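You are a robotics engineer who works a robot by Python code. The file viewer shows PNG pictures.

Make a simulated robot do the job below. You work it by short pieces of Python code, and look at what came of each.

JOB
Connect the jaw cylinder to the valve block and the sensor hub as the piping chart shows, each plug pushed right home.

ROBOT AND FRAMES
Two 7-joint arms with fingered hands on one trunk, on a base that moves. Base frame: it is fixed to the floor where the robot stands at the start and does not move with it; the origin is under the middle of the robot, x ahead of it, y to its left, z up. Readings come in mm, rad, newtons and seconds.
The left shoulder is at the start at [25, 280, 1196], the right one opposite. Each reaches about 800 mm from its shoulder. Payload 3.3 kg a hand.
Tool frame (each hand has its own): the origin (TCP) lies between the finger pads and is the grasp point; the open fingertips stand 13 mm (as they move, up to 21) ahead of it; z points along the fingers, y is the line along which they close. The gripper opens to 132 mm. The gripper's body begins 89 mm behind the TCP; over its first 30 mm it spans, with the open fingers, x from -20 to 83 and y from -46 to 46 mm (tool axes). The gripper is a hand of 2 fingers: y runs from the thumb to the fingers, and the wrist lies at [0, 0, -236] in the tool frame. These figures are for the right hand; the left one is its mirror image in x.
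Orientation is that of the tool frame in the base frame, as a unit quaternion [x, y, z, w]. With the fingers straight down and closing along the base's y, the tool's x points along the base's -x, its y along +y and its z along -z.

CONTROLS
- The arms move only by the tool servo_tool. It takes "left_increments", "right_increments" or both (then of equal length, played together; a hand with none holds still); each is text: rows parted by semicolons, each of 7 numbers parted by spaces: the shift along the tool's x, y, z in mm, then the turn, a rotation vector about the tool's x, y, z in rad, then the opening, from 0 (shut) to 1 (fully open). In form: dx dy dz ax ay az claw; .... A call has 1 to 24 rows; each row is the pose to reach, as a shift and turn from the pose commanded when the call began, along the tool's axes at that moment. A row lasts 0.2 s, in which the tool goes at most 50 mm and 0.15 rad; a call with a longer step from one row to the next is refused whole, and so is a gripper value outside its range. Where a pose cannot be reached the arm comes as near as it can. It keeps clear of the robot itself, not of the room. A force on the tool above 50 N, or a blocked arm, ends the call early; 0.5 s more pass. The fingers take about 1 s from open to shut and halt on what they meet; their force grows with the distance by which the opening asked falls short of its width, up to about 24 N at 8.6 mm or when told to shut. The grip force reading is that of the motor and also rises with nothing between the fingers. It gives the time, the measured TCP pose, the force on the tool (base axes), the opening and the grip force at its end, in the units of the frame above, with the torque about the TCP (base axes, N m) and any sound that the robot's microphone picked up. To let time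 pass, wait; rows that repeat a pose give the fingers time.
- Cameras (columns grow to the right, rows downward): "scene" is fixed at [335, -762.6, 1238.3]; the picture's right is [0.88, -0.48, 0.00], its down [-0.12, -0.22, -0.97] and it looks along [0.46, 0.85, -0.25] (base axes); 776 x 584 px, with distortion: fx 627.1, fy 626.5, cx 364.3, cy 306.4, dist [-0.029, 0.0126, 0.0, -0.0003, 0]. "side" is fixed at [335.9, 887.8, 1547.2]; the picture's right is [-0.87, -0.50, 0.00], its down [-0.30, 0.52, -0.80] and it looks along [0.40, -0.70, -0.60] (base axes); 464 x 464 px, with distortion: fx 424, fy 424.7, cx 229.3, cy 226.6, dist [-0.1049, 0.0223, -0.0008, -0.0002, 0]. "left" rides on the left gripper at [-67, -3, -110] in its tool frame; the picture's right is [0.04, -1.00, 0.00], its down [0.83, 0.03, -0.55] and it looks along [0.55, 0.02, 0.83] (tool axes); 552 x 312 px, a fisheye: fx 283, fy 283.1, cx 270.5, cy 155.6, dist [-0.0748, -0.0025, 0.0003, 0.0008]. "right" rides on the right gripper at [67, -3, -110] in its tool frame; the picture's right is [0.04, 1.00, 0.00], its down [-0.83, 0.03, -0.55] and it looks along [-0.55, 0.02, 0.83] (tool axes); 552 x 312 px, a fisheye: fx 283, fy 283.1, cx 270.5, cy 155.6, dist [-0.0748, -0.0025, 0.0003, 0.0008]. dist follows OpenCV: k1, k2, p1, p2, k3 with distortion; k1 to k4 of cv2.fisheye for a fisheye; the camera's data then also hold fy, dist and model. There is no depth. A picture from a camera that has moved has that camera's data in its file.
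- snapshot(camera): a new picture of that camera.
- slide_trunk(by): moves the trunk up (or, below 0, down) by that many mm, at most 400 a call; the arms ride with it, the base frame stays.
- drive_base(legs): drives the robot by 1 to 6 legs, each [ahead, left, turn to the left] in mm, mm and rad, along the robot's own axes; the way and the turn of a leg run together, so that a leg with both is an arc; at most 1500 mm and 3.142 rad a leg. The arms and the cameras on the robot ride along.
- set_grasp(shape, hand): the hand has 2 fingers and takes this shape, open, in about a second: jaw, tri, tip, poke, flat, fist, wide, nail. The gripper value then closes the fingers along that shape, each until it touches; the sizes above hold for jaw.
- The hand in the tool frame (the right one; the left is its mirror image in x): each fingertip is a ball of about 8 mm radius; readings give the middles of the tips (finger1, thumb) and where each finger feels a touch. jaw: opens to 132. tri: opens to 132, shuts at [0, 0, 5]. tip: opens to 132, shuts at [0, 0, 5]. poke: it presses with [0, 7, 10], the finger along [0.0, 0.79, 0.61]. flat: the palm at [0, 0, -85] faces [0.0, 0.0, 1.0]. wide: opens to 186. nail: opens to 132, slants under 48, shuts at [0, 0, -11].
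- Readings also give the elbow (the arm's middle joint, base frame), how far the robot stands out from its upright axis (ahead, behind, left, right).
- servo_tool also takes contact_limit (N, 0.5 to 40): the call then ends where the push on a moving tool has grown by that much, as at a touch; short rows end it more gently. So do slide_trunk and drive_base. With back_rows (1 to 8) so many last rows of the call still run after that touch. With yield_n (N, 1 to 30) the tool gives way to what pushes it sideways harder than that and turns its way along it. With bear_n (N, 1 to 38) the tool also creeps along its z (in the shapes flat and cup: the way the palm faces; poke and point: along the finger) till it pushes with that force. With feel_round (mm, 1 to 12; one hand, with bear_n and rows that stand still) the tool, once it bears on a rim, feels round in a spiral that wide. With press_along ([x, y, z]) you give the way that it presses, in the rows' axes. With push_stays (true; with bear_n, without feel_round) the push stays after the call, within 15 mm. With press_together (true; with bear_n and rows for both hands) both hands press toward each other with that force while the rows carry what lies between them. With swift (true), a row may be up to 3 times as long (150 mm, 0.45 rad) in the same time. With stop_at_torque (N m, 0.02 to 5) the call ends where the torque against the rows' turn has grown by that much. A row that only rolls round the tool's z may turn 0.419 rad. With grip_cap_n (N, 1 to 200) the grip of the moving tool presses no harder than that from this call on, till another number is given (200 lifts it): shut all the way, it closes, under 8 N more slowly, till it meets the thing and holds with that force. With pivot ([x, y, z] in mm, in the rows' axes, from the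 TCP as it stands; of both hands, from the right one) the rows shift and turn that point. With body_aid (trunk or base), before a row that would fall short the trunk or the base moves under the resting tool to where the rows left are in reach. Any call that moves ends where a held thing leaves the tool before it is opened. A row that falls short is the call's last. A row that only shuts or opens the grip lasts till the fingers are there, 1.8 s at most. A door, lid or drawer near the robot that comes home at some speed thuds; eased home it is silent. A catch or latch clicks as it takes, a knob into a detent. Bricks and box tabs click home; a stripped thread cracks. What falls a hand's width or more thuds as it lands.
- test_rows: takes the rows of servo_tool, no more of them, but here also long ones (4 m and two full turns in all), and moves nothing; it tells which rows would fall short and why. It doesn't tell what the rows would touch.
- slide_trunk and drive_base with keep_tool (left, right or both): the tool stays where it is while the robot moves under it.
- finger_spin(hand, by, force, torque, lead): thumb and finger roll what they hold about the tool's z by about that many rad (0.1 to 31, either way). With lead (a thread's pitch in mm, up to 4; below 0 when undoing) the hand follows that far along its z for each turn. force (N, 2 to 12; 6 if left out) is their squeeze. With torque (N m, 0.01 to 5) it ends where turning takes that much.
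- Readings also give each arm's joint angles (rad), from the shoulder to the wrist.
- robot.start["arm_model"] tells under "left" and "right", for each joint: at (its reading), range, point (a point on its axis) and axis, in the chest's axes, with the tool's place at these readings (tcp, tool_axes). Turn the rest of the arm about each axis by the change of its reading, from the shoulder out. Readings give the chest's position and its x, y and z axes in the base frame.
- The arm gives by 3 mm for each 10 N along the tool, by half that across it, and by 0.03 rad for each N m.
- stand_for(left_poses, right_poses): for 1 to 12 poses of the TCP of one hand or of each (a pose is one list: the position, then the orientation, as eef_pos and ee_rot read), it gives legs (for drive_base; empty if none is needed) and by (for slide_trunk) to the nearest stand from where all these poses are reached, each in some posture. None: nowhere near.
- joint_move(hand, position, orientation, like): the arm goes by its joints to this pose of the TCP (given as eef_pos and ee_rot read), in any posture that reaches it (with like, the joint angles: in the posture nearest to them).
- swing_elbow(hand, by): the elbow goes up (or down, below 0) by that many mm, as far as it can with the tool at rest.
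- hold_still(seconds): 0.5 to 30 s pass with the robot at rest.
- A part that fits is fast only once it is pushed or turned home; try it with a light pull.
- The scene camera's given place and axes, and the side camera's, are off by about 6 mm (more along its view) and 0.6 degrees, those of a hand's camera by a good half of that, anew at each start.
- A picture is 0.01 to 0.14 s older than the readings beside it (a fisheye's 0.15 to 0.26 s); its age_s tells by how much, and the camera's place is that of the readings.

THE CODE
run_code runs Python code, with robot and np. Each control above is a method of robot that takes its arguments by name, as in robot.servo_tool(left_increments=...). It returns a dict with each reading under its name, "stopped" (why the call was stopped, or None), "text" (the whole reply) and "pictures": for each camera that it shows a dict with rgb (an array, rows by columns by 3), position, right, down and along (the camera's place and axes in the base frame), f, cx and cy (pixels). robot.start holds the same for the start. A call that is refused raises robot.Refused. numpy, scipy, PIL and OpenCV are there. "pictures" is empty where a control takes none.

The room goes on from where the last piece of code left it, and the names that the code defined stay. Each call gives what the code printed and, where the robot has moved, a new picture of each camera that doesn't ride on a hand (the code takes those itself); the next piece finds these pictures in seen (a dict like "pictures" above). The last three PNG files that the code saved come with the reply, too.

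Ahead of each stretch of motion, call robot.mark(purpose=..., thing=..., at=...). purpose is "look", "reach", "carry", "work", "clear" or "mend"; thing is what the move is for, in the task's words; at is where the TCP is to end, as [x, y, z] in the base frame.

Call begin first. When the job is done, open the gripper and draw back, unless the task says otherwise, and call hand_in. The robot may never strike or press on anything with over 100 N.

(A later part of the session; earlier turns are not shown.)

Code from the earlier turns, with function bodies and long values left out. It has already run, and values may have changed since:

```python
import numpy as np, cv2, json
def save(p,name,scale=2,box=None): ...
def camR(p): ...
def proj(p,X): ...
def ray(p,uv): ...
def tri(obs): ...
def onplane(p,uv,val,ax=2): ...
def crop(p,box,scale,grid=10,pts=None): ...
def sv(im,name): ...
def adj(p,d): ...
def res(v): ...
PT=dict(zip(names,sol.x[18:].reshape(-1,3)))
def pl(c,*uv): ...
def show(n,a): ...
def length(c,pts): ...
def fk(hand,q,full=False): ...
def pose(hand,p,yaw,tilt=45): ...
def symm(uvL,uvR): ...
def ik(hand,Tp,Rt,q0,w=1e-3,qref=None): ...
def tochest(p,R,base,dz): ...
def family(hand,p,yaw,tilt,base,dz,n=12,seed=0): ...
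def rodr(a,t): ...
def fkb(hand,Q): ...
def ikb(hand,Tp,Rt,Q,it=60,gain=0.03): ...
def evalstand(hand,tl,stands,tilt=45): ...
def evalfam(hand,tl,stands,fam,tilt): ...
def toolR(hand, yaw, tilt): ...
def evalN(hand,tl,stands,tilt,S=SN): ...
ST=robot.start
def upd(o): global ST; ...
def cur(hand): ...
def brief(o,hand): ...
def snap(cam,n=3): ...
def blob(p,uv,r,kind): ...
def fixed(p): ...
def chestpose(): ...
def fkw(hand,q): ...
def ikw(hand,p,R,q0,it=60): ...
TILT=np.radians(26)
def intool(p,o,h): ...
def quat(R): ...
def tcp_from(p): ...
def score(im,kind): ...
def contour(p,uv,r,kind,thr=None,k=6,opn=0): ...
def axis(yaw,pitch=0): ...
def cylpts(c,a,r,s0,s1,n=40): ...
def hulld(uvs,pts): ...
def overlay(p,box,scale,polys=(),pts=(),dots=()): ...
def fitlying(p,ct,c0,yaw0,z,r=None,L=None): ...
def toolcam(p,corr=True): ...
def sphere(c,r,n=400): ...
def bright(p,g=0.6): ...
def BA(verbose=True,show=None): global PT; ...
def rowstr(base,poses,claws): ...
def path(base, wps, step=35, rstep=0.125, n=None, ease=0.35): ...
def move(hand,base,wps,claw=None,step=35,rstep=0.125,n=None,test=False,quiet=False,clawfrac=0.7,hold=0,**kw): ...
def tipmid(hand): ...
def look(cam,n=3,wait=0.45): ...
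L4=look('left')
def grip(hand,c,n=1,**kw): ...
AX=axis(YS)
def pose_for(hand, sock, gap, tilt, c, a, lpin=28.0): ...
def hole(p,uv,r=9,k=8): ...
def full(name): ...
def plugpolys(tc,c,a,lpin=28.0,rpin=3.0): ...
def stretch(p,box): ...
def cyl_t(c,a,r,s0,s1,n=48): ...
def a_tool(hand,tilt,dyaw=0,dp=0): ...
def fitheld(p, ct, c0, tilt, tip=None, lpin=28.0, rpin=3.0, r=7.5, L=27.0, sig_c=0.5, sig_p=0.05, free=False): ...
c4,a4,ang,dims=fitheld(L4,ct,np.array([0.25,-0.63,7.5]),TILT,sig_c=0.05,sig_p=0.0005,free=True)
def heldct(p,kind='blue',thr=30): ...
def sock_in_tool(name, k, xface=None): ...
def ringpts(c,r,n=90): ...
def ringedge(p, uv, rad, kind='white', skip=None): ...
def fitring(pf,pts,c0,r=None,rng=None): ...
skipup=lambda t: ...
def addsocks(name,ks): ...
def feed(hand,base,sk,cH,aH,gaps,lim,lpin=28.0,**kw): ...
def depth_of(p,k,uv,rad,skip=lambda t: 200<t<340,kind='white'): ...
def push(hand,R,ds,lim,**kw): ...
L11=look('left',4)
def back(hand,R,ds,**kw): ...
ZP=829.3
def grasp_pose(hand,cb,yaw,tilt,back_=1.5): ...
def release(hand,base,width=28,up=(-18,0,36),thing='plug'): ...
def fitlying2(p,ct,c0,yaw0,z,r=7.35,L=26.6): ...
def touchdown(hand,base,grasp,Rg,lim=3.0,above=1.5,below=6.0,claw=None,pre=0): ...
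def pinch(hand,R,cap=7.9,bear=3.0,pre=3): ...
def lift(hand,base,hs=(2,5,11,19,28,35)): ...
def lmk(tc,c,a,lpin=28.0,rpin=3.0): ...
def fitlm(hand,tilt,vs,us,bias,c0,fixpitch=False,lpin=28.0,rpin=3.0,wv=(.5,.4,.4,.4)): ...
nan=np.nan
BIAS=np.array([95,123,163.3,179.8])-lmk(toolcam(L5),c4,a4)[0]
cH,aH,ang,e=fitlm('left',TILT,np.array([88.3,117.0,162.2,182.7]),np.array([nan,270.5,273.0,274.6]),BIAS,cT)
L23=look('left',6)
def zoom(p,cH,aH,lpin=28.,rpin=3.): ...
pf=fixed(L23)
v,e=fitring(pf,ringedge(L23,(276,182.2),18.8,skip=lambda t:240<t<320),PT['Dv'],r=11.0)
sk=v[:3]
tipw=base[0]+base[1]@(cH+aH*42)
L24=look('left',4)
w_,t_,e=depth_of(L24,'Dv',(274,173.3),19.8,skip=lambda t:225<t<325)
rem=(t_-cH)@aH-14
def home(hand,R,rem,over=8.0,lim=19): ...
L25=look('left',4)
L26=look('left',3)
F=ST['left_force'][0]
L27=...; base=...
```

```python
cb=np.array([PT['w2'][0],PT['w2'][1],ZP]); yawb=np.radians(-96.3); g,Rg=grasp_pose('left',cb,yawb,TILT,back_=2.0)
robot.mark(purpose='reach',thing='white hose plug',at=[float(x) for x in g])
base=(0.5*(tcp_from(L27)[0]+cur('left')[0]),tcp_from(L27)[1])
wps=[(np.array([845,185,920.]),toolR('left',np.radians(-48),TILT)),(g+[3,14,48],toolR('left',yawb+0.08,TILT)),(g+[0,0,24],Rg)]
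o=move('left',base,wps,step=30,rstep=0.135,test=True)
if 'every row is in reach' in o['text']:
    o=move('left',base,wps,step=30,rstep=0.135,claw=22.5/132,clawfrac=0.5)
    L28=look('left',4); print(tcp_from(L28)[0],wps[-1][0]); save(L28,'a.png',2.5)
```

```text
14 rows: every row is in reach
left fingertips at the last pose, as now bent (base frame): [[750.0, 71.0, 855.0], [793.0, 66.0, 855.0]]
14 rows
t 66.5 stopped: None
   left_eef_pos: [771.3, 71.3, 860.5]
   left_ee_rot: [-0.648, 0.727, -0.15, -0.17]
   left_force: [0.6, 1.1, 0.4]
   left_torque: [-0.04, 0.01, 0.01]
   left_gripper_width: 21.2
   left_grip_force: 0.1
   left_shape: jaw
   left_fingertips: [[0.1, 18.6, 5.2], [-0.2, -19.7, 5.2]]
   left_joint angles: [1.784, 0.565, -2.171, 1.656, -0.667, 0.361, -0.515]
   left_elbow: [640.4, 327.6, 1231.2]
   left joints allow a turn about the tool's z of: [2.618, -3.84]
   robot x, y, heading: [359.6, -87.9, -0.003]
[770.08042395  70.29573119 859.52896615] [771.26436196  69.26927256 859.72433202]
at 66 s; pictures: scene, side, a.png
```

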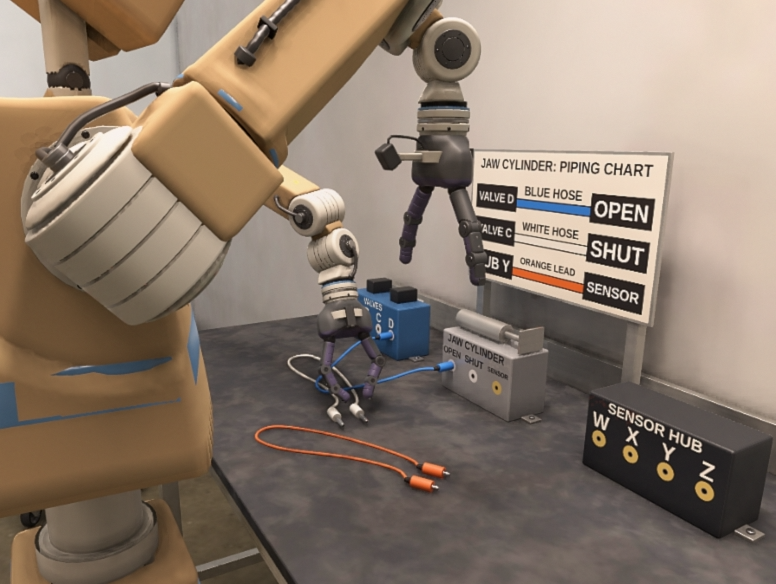

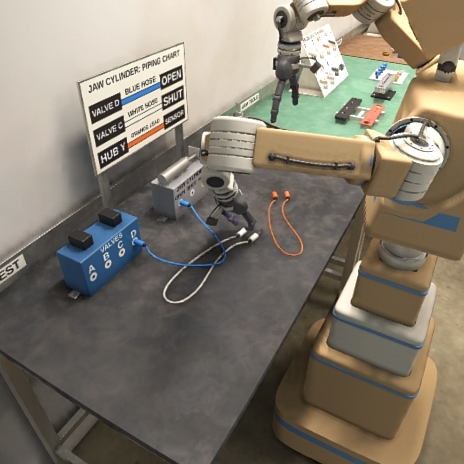

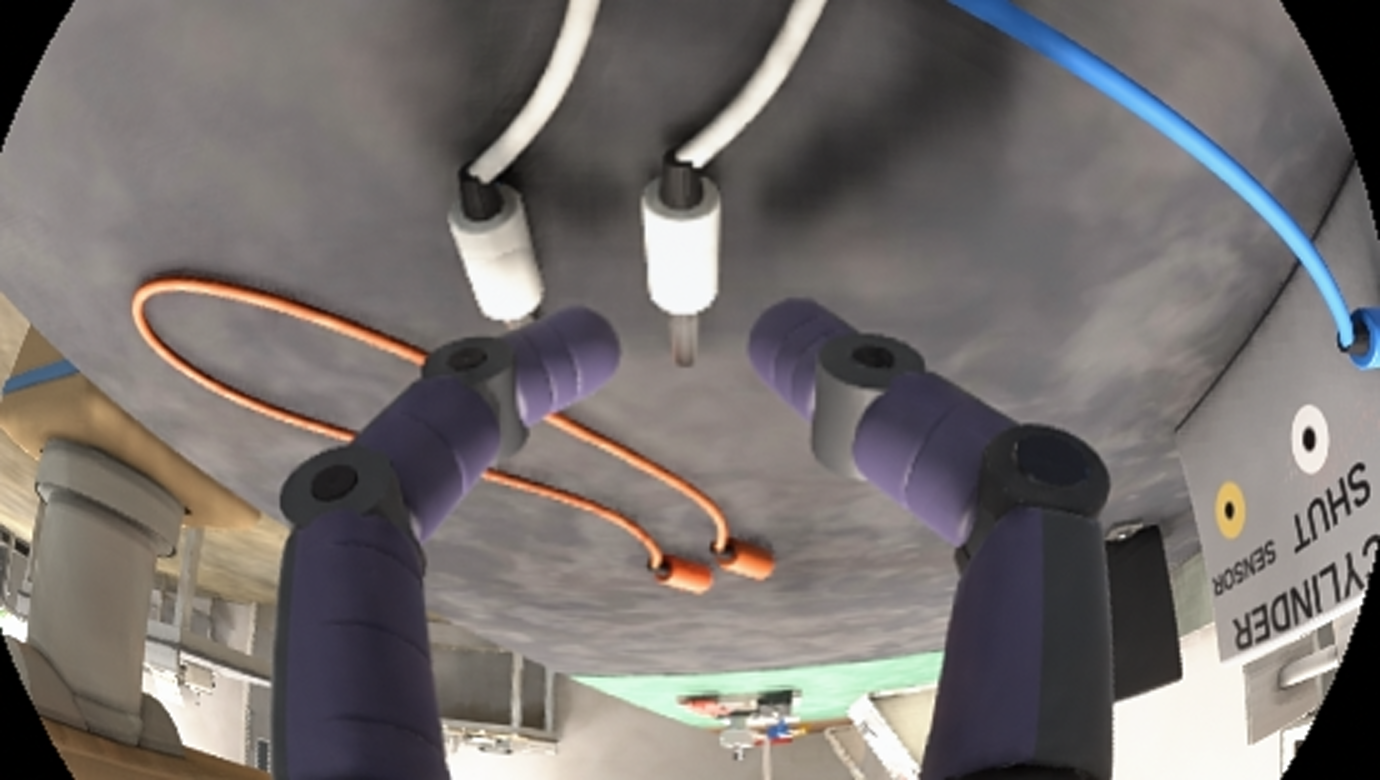

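```python
pf=fixed(L28); ct=contour(L28,(272.5,100),36,'white',thr=150,opn=0); ct=ct[(ct[:,1]>74)&(ct[:,1]<126)]
v,e=fitlying(pf,ct,cb,yawb,ZP); print(v.round(2),np.degrees(v[2]),e)
ctn=contour(L28,(199,103),36,'white',thr=160); ctn=ctn[(ctn[:,1]>80)&(ctn[:,1]<126)]
vn,e=fitlying(pf,ctn,PT['w1'],yawb,ZP); print(vn.round(2),np.degrees(vn[2]),e)
sv(overlay(L28,(165,55,325,160),7,[proj(pf,cylpts(np.array([q[0],q[1],ZP]),axis(q[2]),q[3],-q[4]/2,q[4]/2)) for q in (v,vn)]+[proj(pf,cylpts(np.array([v[0],v[1],ZP]),axis(v[2]),3,14,42))],dots=np.vstack([ct,ctn])),'b.png')
```

```text
[775.16 107.44  -1.69   7.48 110.83] -97.0227766215986 0.17143276979786037
[730.56  68.12  -1.7    6.64  26.78] -97.60525293058365 0.8713428933357648
at 66 s; pictures: b.png
```

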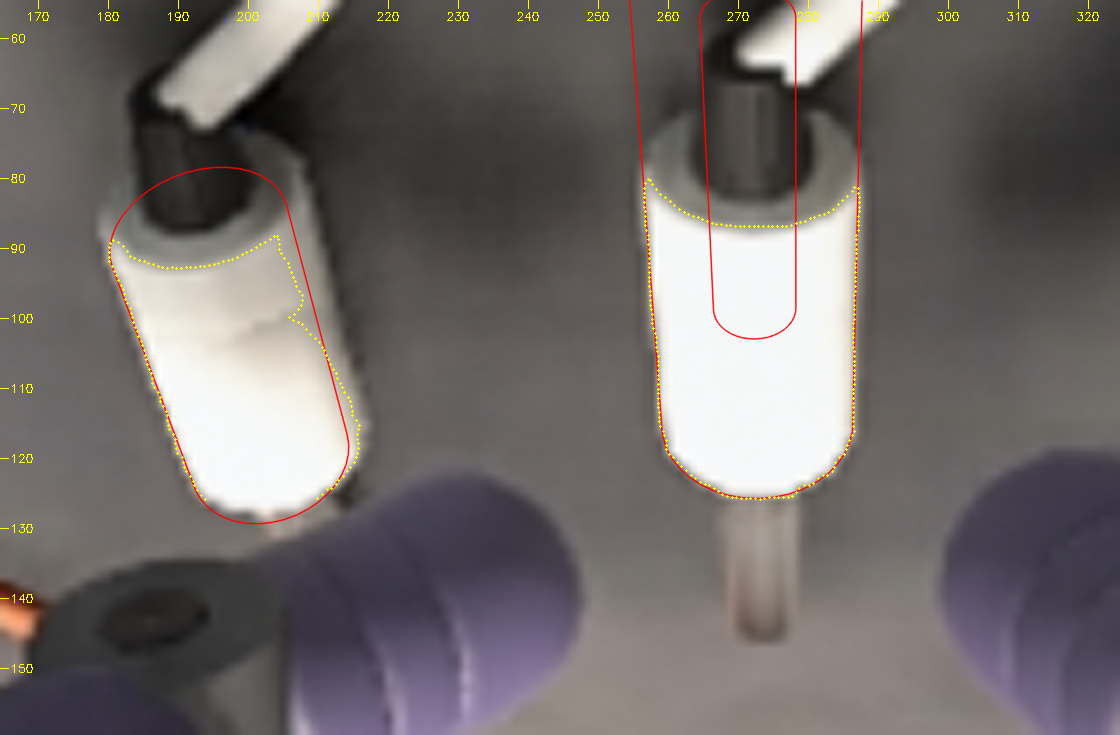

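```python
ct=ct[(ct[:,1]>88.5)]
v,e=fitlying2(pf,ct,cb,yawb,ZP,r=7.48,L=27.2); print(v.round(2),np.degrees(v[2]),e)
cb=np.array([v[0],v[1],ZP]); yawb=v[2]; assert np.linalg.norm(cb-PT['w2'])<5
g,Rg=grasp_pose('left',cb,yawb,TILT,back_=2.0); print(g)
o=touchdown('left',tcp_from(L28),g,Rg,lim=2.5,above=2.0,below=5.0)
L29=look('left'); print(tcp_from(L29)[0])
sv(np.hstack([crop(bright(L4,.8),(215,85,335,195),5),crop(L29,(165,85,335,195),5)]),'a.png')
```

```text
[770.    65.95  -1.69] -96.71838808920005 0.18394203514543506
[769.87569878  70.04897742 835.72433202]
t 69.3 stopped: stopped in row 11 (left hand): the force on the tool changed by as much as was asked; the commanded pose now lies on the row's line, as far along as the tool got
   left_eef_pos: [770.1, 70.9, 834.8]
   left_ee_rot: [-0.647, 0.729, -0.148, -0.168]
   left_force: [-0.6, 0.2, 0.3]
   left_torque: [0.0, 0.01, 0.01]
   left_gripper_width: 22.1
   left_grip_force: 0.0
   left_shape: jaw
   left_fingertips: [[0.1, 18.6, 5.2], [-0.2, -19.7, 5.2]]
   left_joint angles: [1.728, 0.546, -2.182, 1.616, -0.642, 0.339, -0.548]
   left_elbow: [650.0, 324.2, 1216.6]
   left joints allow a turn about the tool's z of: [2.618, -3.84]
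   robot x, y, heading: [359.6, -87.9, -0.003]
   stopped in row 11 (left hand): the force on the tool changed by as much as was asked; the commanded pose now lies on the row's line, as far along as the tool got
[768.76465454  70.06437792 836.23565837]
at 69 s; pictures: scene, side, a.png
```

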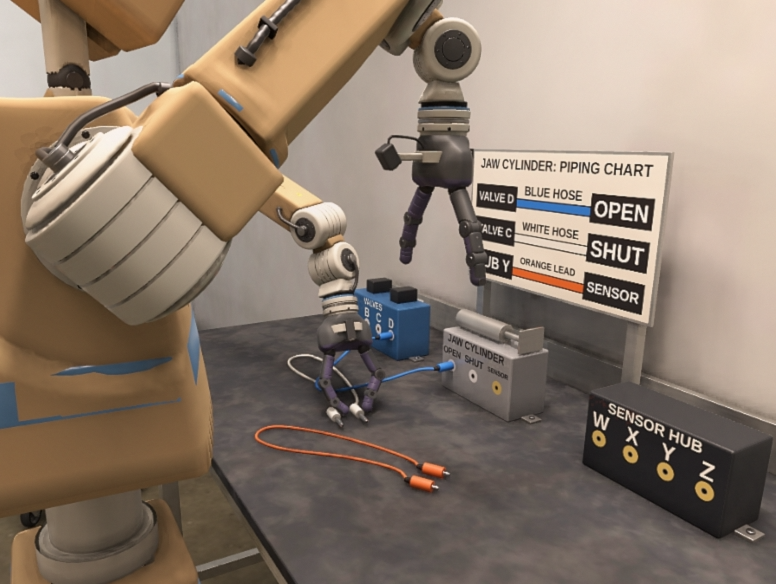

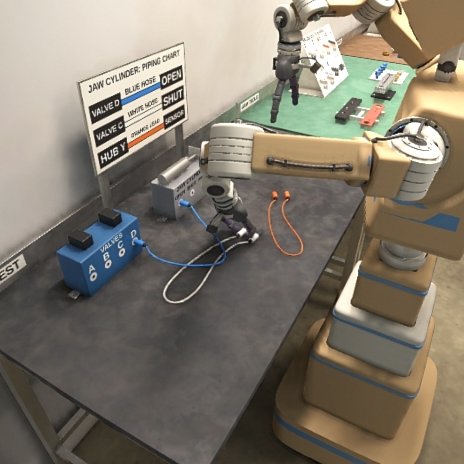

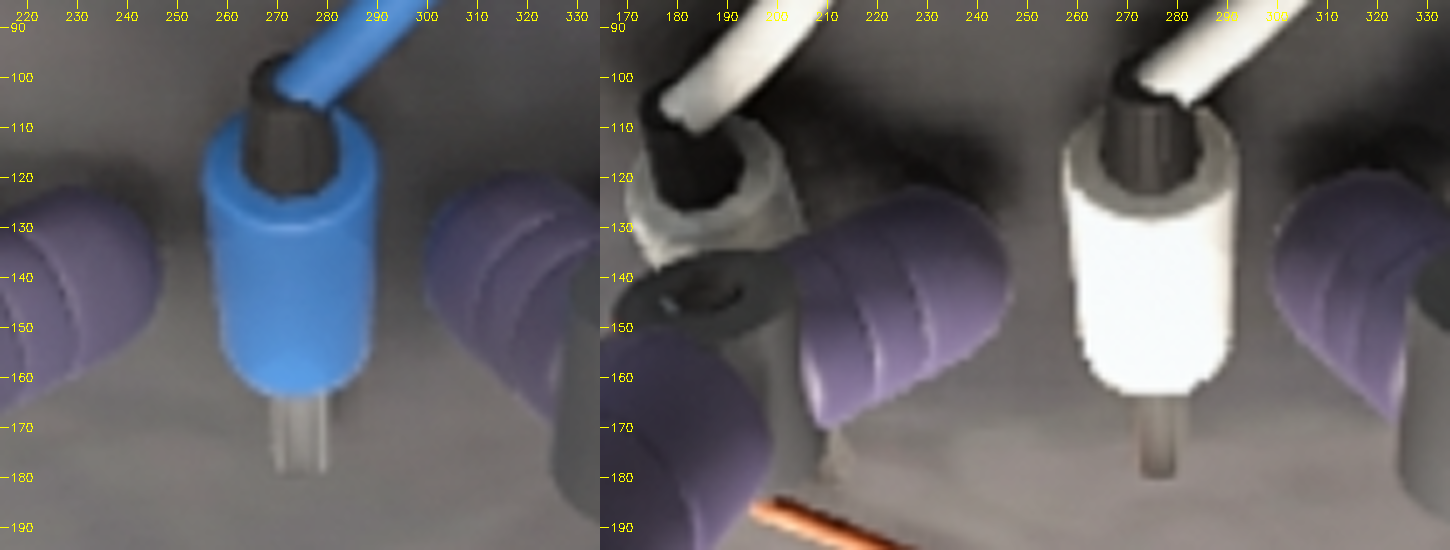

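```python
o=pinch('left',tcp_from(L29)[1])
L30=look('left')
tgt=pose_for('left',PT['C'],12,TILT,np.array([0.,-0.5,7.0]),a_tool('left',TILT,0,np.radians(2)))
robot.mark(purpose='carry',thing='white hose plug to valve C',at=[float(x) for x in tgt[0]])
def lift(hand,base,hs=(2,5,11,19,28,35),**kw):
    ps=[(base[0]+[0,0,h],base[1]) for h in hs]
    o=upd(robot.servo_tool(**{hand+'_increments':rowstr(base,ps,[0]*len(ps))},**kw)); brief(o,hand); return o
o=lift('left',tcp_from(L30),hs=(2,5,11,20,31,40),grip_cap_n=10.5)
L31=look('left',4)
sv(np.hstack([crop(L30,(235,80,315,200),7),crop(L31,(235,80,315,200),7)]),'a.png')
```

```text
t 71.2 stopped: None
   left_eef_pos: [771.9, 70.1, 836.0]
   left_ee_rot: [-0.646, 0.729, -0.149, -0.168]
   left_force: [0.2, -0.4, 3.1]
   left_mean force: [0.88, -0.23, 3.12]
   left_torque: [-0.01, -0.02, 0.03]
   left_gripper_width: 10.3
   left_grip_force: 8.1
   left_shape: jaw
   left_fingertips: [[0.2, 13.4, 5.7], [0.3, -11.9, 4.5]]
   left_touch: [[-1.0, 8.3, 5.9], [-1.6, -8.1, 7.2]]
   left_joint angles: [1.724, 0.545, -2.182, 1.614, -0.639, 0.337, -0.55]
   left_elbow: [646.7, 317.3, 1217.7]
   left joints allow a turn about the tool's z of: [2.618, -3.84]
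   robot x, y, heading: [359.6, -87.9, -0.003]
t 72.7 stopped: None
   left_eef_pos: [769.6, 71.0, 874.8]
   left_ee_rot: [-0.647, 0.729, -0.148, -0.168]
   left_force: [0.5, -0.7, -0.8]
   left_torque: [0.01, 0.05, 0.0]
   left_gripper_width: 9.0
   left_grip_force: 5.0
   left_shape: jaw
   left_fingertips: [[0.2, 13.4, 5.7], [-0.4, -13.3, 5.1]]
   left_touch: [[-1.4, 8.1, 6.9], [-1.2, -6.8, 6.7]]
   left_joint angles: [1.817, 0.576, -2.147, 1.679, -0.707, 0.375, -0.508]
   left_elbow: [640.9, 326.7, 1239.2]
   left joints allow a turn about the tool's z of: [2.618, -3.84]
   robot x, y, heading: [359.6, -87.9, -0.003]
at 73 s; pictures: scene, side, a.png
```

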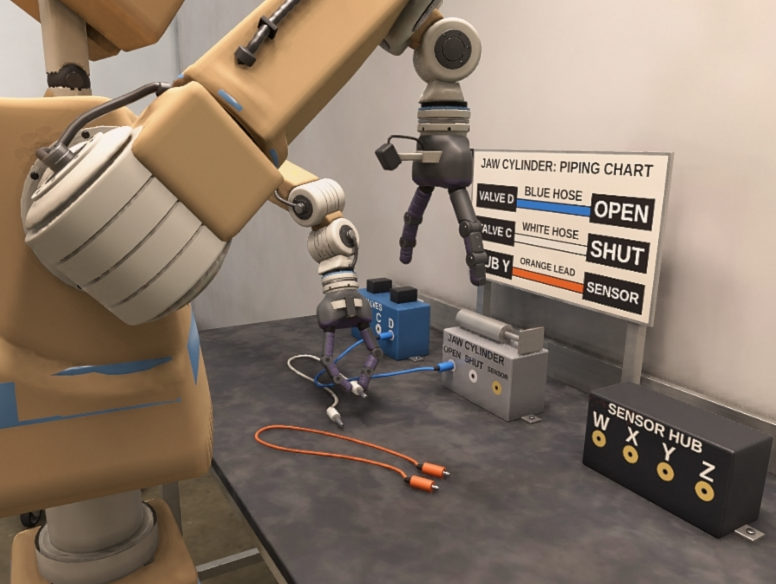

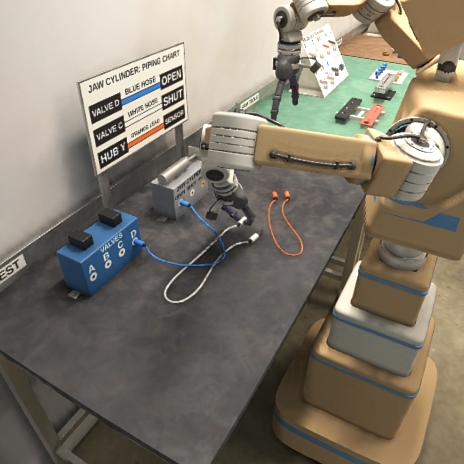

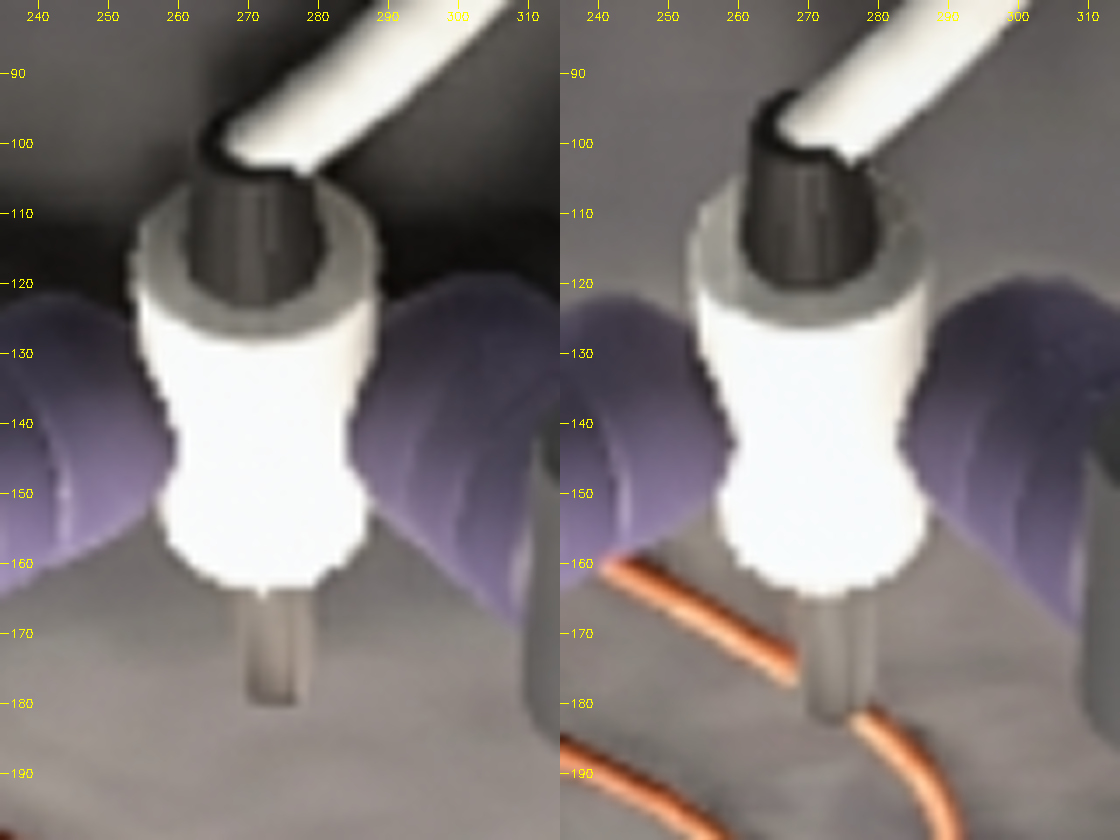

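```python
cT,aT,ang,e=fitlm('left',TILT,np.array([95.0,123.7,164.0,180.3]),np.array([nan,271.2,272.4,273.5]),BIAS,c4,fixpitch=True); print('table',cT.round(2),ang,e)
cH,aH,ang,e=fitlm('left',TILT,np.array([92.3,121.2,164.3,183.0]),np.array([nan,270.6,272.3,273.8]),BIAS,cT); print('held',cH.round(2),ang,e)
aG=a_tool('left',TILT,np.radians(ang[3-3]),np.radians(ang[1]+1))
tgt=pose_for('left',PT['C'],11,TILT,cH,aG)
base=(0.5*(tcp_from(L31)[0]+cur('left')[0]),tcp_from(L31)[1])
wps=[(np.array([795,115,903.]),toolR('left',np.radians(-72),TILT-0.02)),(np.array([850,265,908.]),toolR('left',np.radians(-25),TILT-0.05)),(tgt[0]+[-20,0,10],toolR('left',np.radians(-3),TILT-0.07)),tgt]
o=move('left',base,wps,step=22,rstep=0.12,test=True)
if 'every row is in reach' in o['text']:
    o=move('left',base,wps,step=22,rstep=0.12)
    L32=look('left',6); print(tcp_from(L32)[0],tgt[0]); save(L32,'b.png',2.5); zoom(L32,cH,aH)
```

```text
table [0.53 0.06 7.13] [-0.26  0.  ] [-0.48  0.18  0.21  0.07]
held [-0.09  0.19  6.67] [0.12 2.9 ] [-0.36  0.19  0.17 -0.07]
17 rows: every row is in reach
left fingertips at the last pose, as now bent (base frame): [[909.0, 318.0, 872.0], [909.0, 344.0, 872.0]]
17 rows
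t 76.6 stopped: None
   left_eef_pos: [906.8, 332.5, 875.5]
   left_ee_rot: [0.981, 0.006, 0.192, 0.0]
   left_force: [0.8, 0.1, 0.0]
   left_torque: [0.0, -0.01, 0.0]
   left_gripper_width: 9.1
   left_grip_force: 5.4
   left_shape: jaw
   left_fingertips: [[0.2, 13.4, 5.7], [-0.4, -13.3, 5.1]]
   left_touch: [[-1.3, 7.9, 7.4], [-0.4, -7.3, 5.9]]
   left_joint angles: [1.766, 0.806, -2.084, 1.312, -0.885, 0.009, 0.564]
   left_elbow: [602.4, 385.9, 1226.3]
   left joints allow a turn about the tool's z of: [3.665, -2.793]
   robot x, y, heading: [359.6, -87.9, -0.003]
[906.55149261 329.98928957 875.51810123] [908.01139167 330.06594462 876.93726709]
at 77 s; pictures: scene, side, b.png, a.png
```

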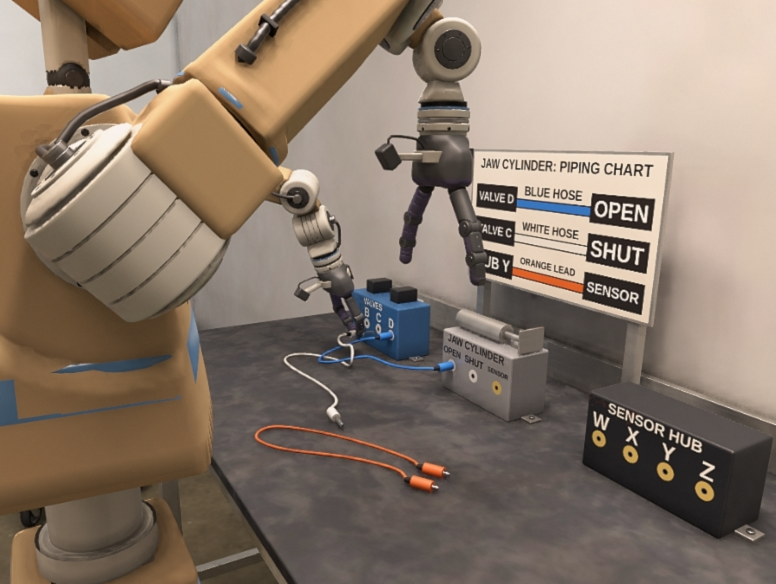

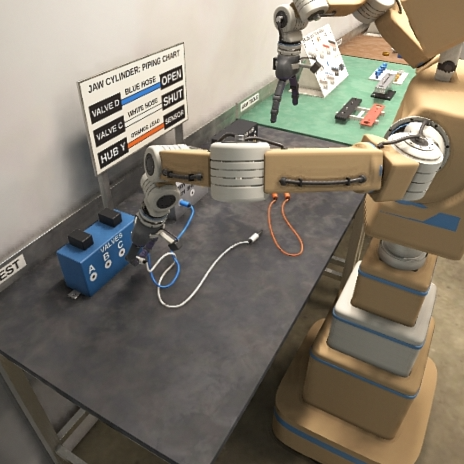

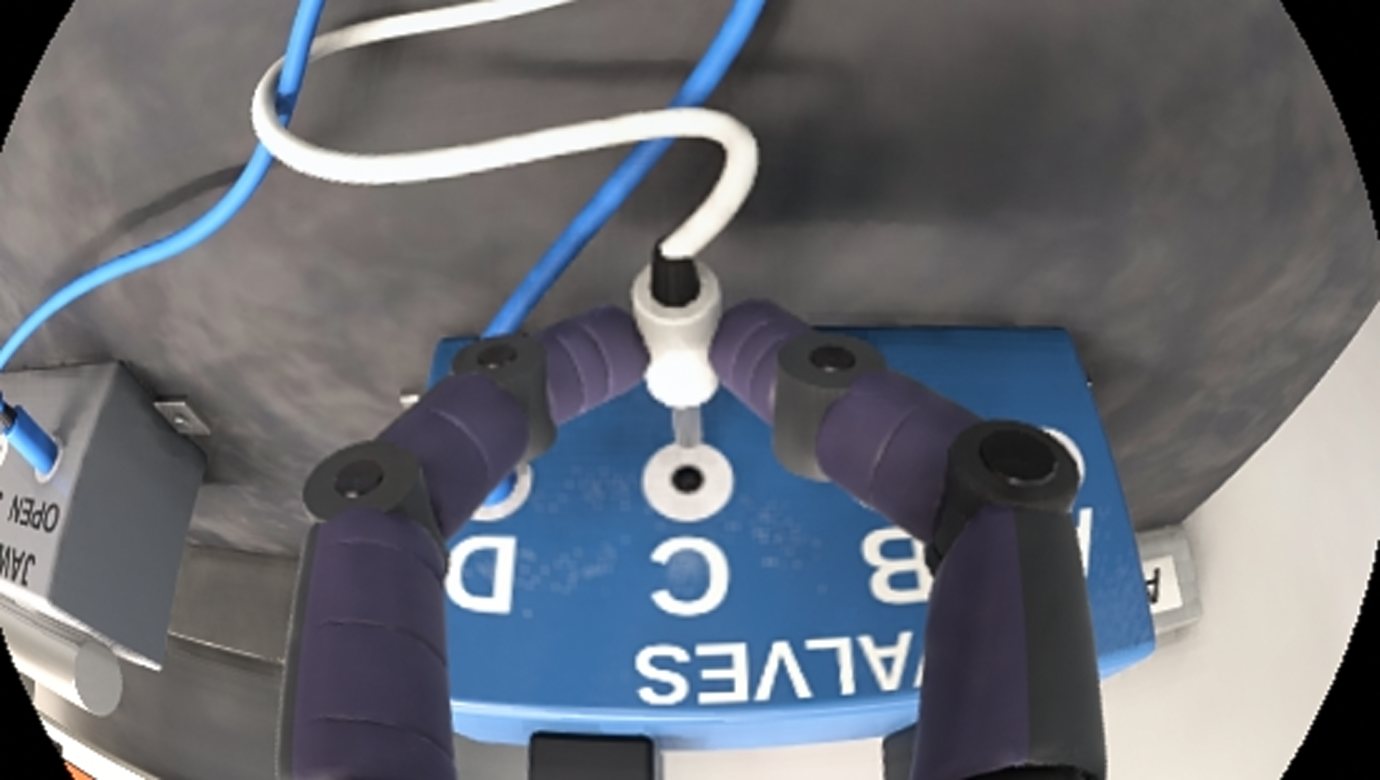

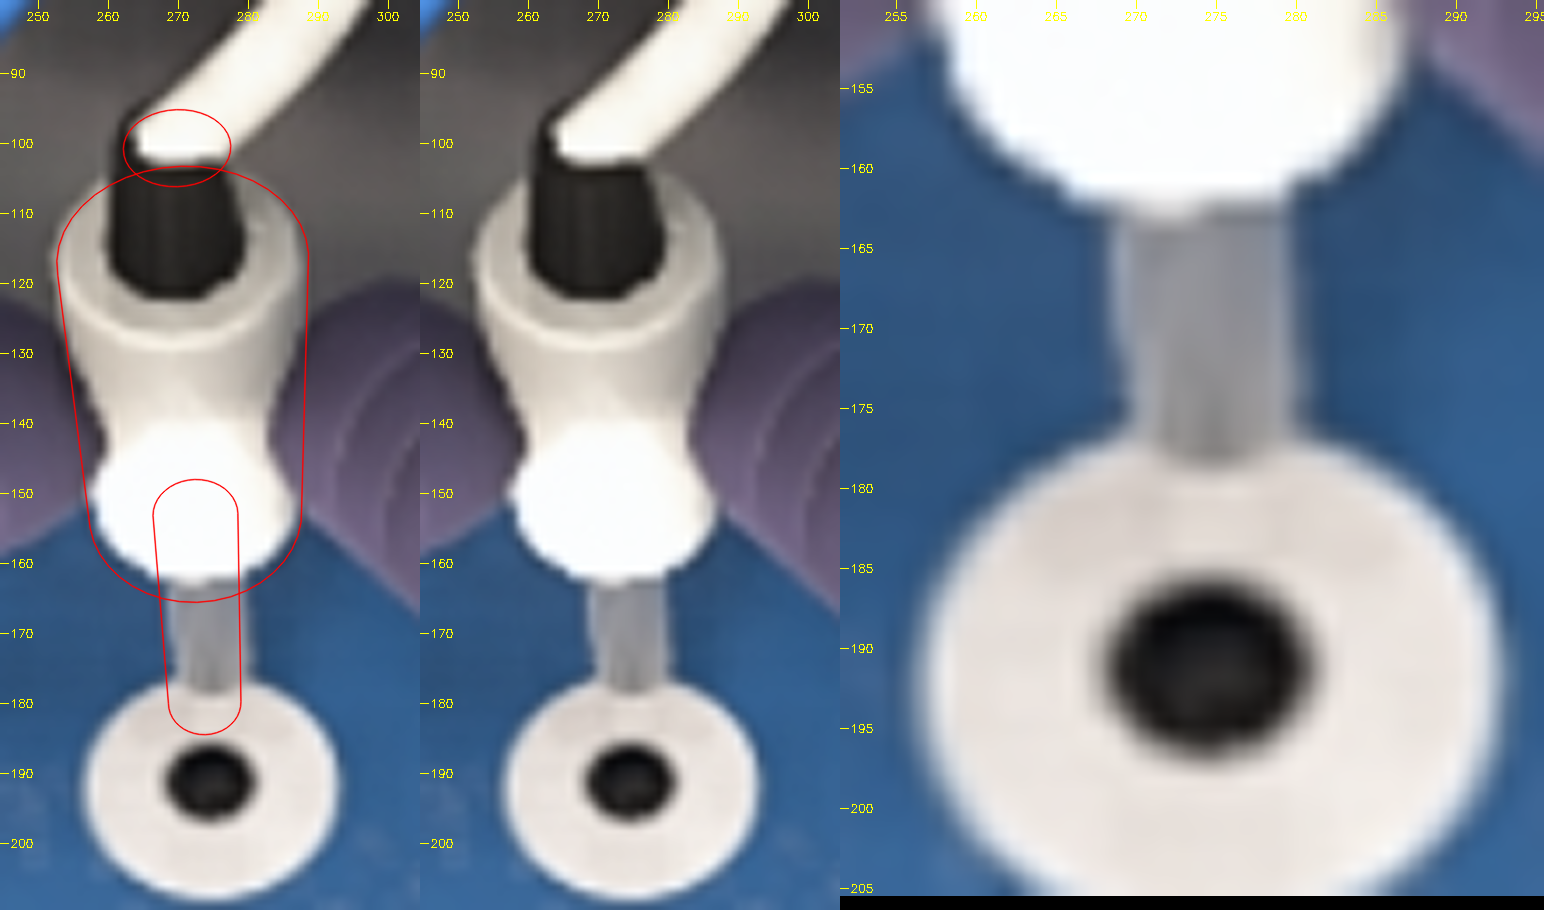

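```python
cH,aH,ang,e=fitlm('left',TILT,np.array([94.5,122.7,162.8,178.8]),np.array([nan,269.8,272.5,274.8]),BIAS,cT); print('held',cH.round(2),ang,e)
base=tcp_from(L32); v,e=fitring(fixed(L32),ringedge(L32,(274.7,192),18,skip=skipup),PT['C'],r=11.0); sk=v[:3]
tipw=base[0]+base[1]@(cH+aH*42); print('diff',(sk-tipw).round(2),e)
tgt=pose_for('left',sk,3.0,TILT,cH,aH); print(tgt[0]-base[0])
o=move('left',base,[tgt],step=6)
L33=look('left',6); print(tcp_from(L33)[0],tgt[0]); zoom(L33,cH,aH)
```

```text
held [-0.26  0.29  6.73] [ 1.11 -0.66] [-0.03 -0.    0.06 -0.03]
diff [10.86 -0.18  4.98] 0.05414273233451894
[7.24387353 0.57641486 1.53410571]
3 rows
t 77.7 stopped: None
   left_eef_pos: [914.8, 332.1, 876.4]
   left_ee_rot: [0.973, -0.002, 0.231, 0.001]
   left_force: [0.3, -0.3, -0.7]
   left_torque: [0.01, 0.04, 0.0]
   left_gripper_width: 9.1
   left_grip_force: 4.6
   left_shape: jaw
   left_fingertips: [[0.2, 13.4, 5.7], [-0.4, -13.3, 5.1]]
   left_touch: [[-0.9, 8.2, 7.1], [-0.7, -5.8, 6.4]]
   left_joint angles: [1.754, 0.857, -2.075, 1.379, -0.808, -0.072, 0.545]
   left_elbow: [593.9, 394.4, 1222.2]
   left joints allow a turn about the tool's z of: [3.665, -2.793]
   robot x, y, heading: [359.6, -87.9, -0.003]
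[913.97605109 331.05077008 877.60261248] [913.79536614 330.56570442 877.05220693]
at 78 s; pictures: scene, side, a.png
```

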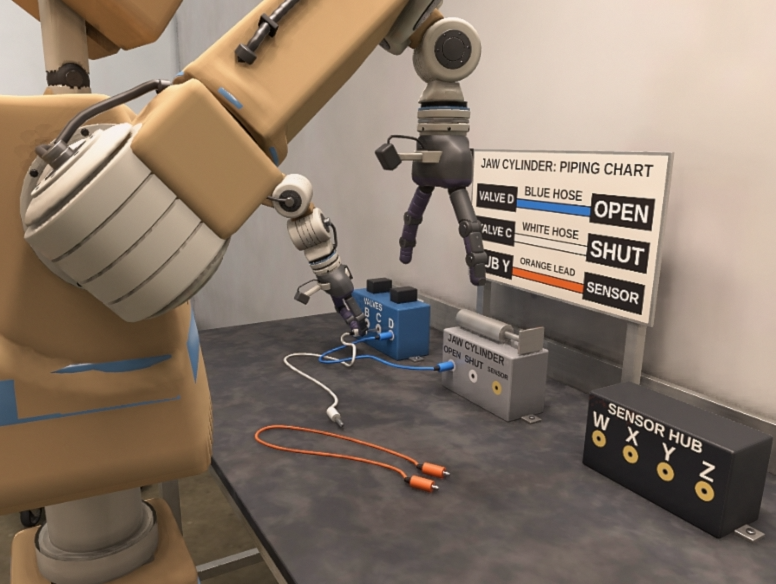

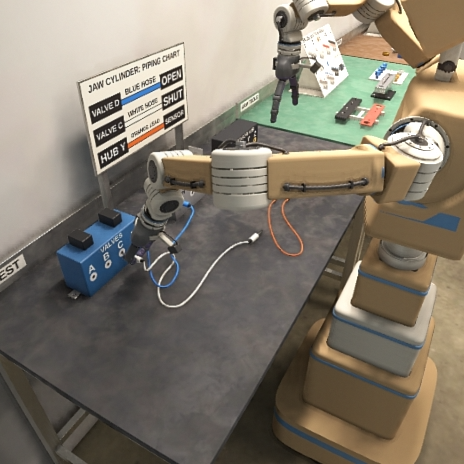

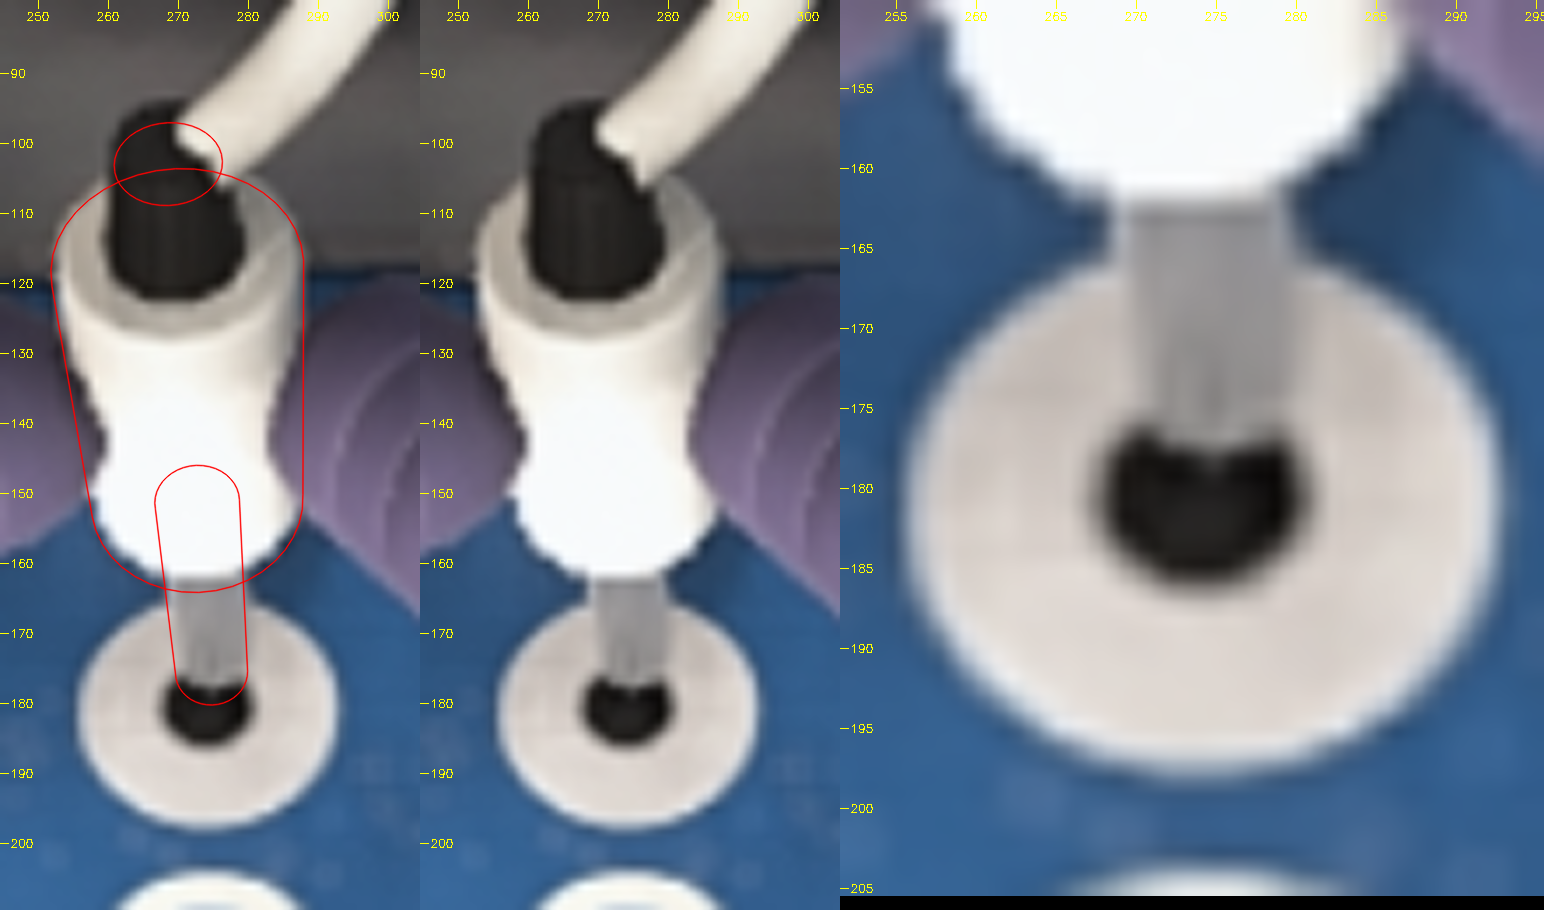

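```python
print(L33['age_s'])
o=upd(robot.hold_still(seconds=0.5)); brief(o,'left')
L34=snap('left',6); print(tcp_from(L34)[0]); zoom(L34,cH,aH)
```

```text
0.238
t 78.2 stopped: None
   left_eef_pos: [914.8, 332.1, 876.4]
   left_ee_rot: [0.973, -0.002, 0.231, 0.001]
   left_force: [0.1, -0.3, -0.6]
   left_mean force: [0.16, -0.31, 0.13]
   left_torque: [-0.05, 0.05, 0.05]
   left_gripper_width: 9.1
   left_grip_force: 5.1
   left_shape: jaw
   left_fingertips: [[0.2, 13.4, 5.7], [-0.4, -13.3, 5.1]]
   left_touch: [[-0.9, 7.2, 7.6], [-0.8, -6.5, 5.8]]
   left_joint angles: [1.754, 0.857, -2.075, 1.381, -0.808, -0.072, 0.545]
   left_elbow: [595.4, 394.7, 1219.2]
   robot x, y, heading: [359.6, -87.9, -0.003]
[914.00626493 330.99545149 877.55399565]
at 78 s; pictures: scene, side, a.png
```

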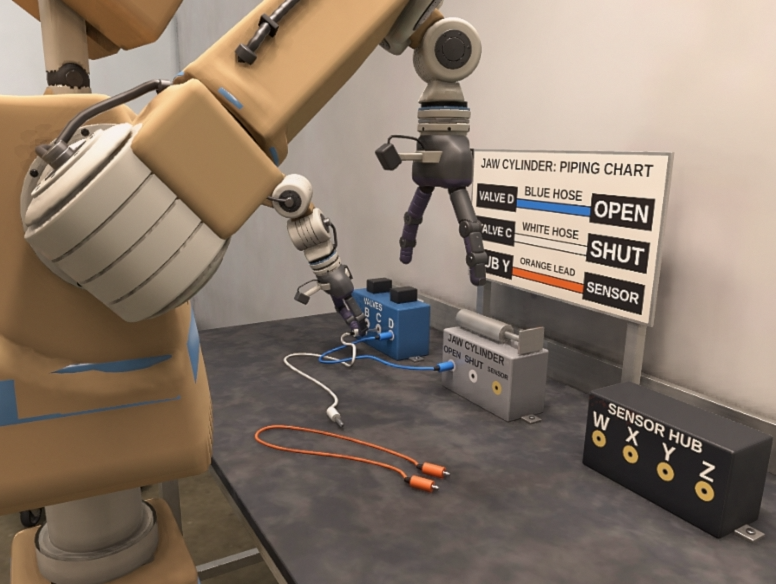

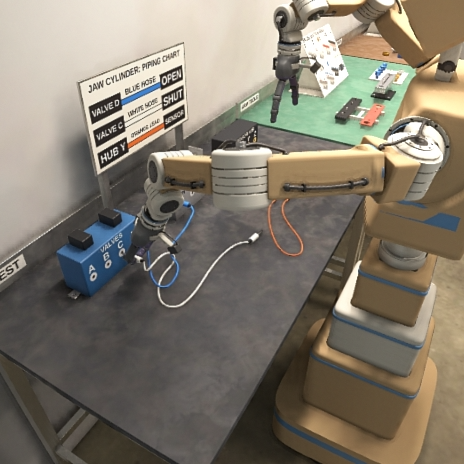

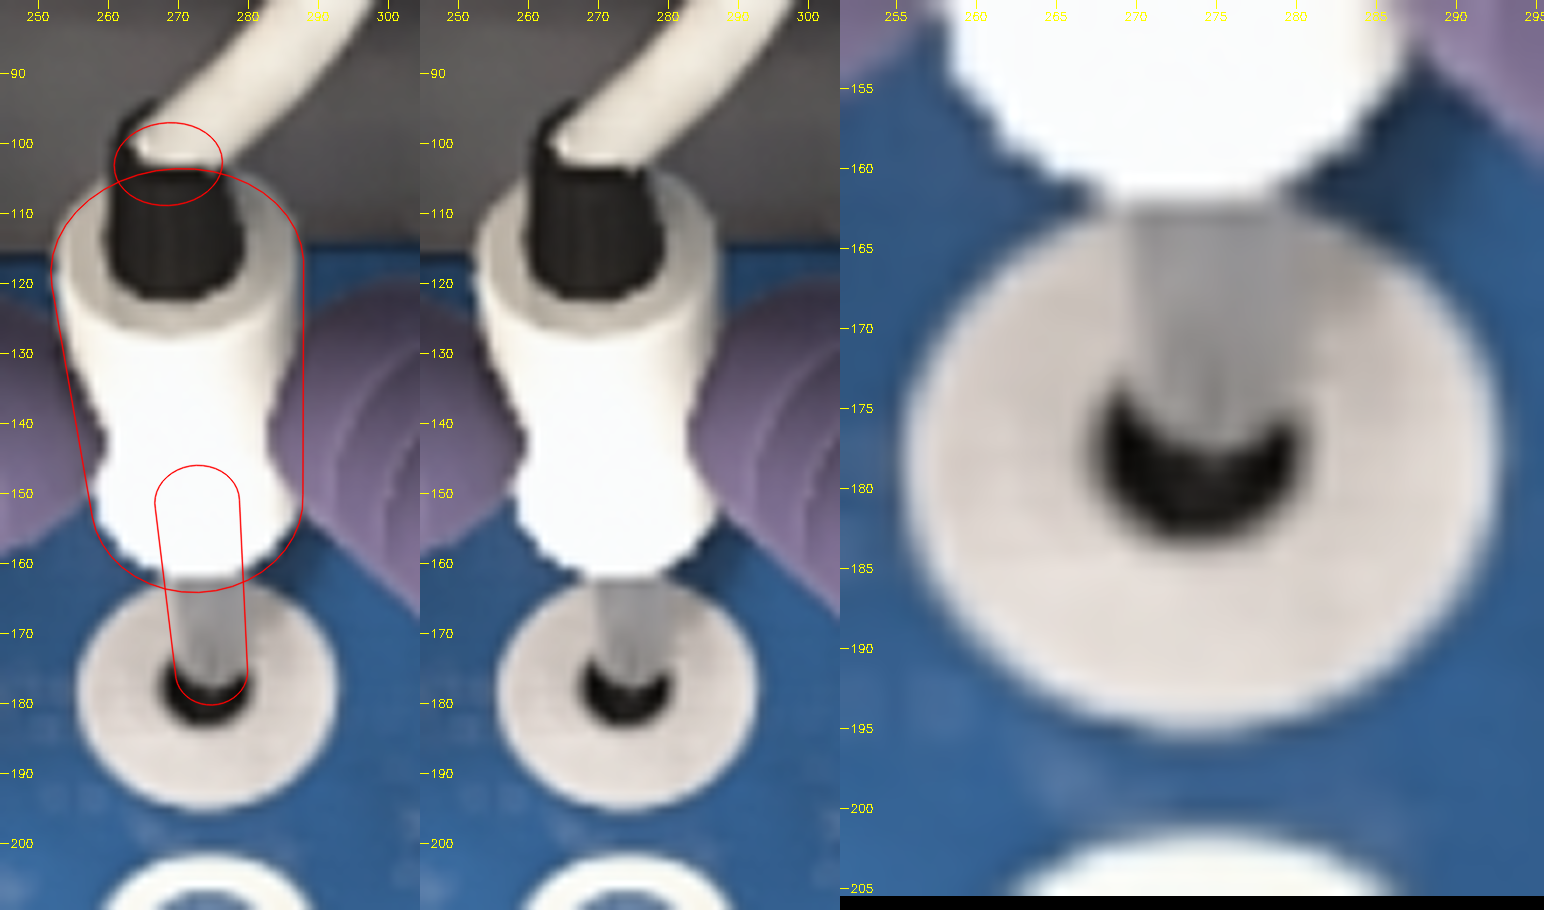

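```python
cH,aH,ang,e=fitlm('left',TILT,np.array([93.8,122.7,162.3,177.2]),np.array([nan,269.8,272.5,274.8]),BIAS,cT); print('held',cH.round(2),ang,e)
base=tcp_from(L34); v,e=fitring(fixed(L34),ringedge(L34,(274.1,178.4),18.6,skip=lambda t:235<t<320),PT['C'],r=11.0); sk=v[:3]
tipw=base[0]+base[1]@(cH+aH*42); print('diff',(sk-tipw).round(2),e,'axis',(base[1]@aH).round(4))
assert np.abs((sk-tipw)[1:]).max()<2.5 and 1<(sk-tipw)[0]<6
robot.mark(purpose='work',thing='white hose plug into valve C',at=[float(x) for x in (sk-AX*14-base[1]@cH)])
o=feed('left',base,sk,cH,aH,[2.2,1.0,0,-1.2,-3,-5,-7,-8.5,-8.5],3.5)
L35=snap('left',4); print(tcp_from(L35)[0]); zoom(L35,cH,aH)
```

```text
held [-0.87  0.27  6.24] [ 1.12 -1.69] [-0.44  0.18  0.34 -0.17]
diff [ 3.52 -0.46  0.8 ] 0.09746363378721412 axis [ 0.9998  0.013  -0.0181]
t 80.5 stopped: None
   left_eef_pos: [926.6, 332.9, 878.8]
   left_ee_rot: [0.973, -0.002, 0.231, 0.001]
   left_force: [-2.7, -0.3, 0.8]
   left_torque: [-0.05, -0.02, 0.01]
   left_gripper_width: 10.0
   left_grip_force: 7.3
   left_shape: jaw
   left_fingertips: [[0.2, 13.4, 5.7], [-0.4, -13.3, 5.1]]
   left_touch: [[-1.3, 6.1, 6.8], [-1.6, -7.4, 6.9]]
   left_joint angles: [1.74, 0.817, -2.072, 1.304, -0.805, -0.037, 0.527]
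   left_elbow: [600.9, 385.7, 1218.0]
   left joints allow a turn about the tool's z of: [3.665, -2.793]
   robot x, y, heading: [359.6, -87.9, -0.003]
asked end [926.  330.7 878.1]
[926.54026407 330.01359662 878.69142505]
at 81 s; pictures: scene, side, a.png
```

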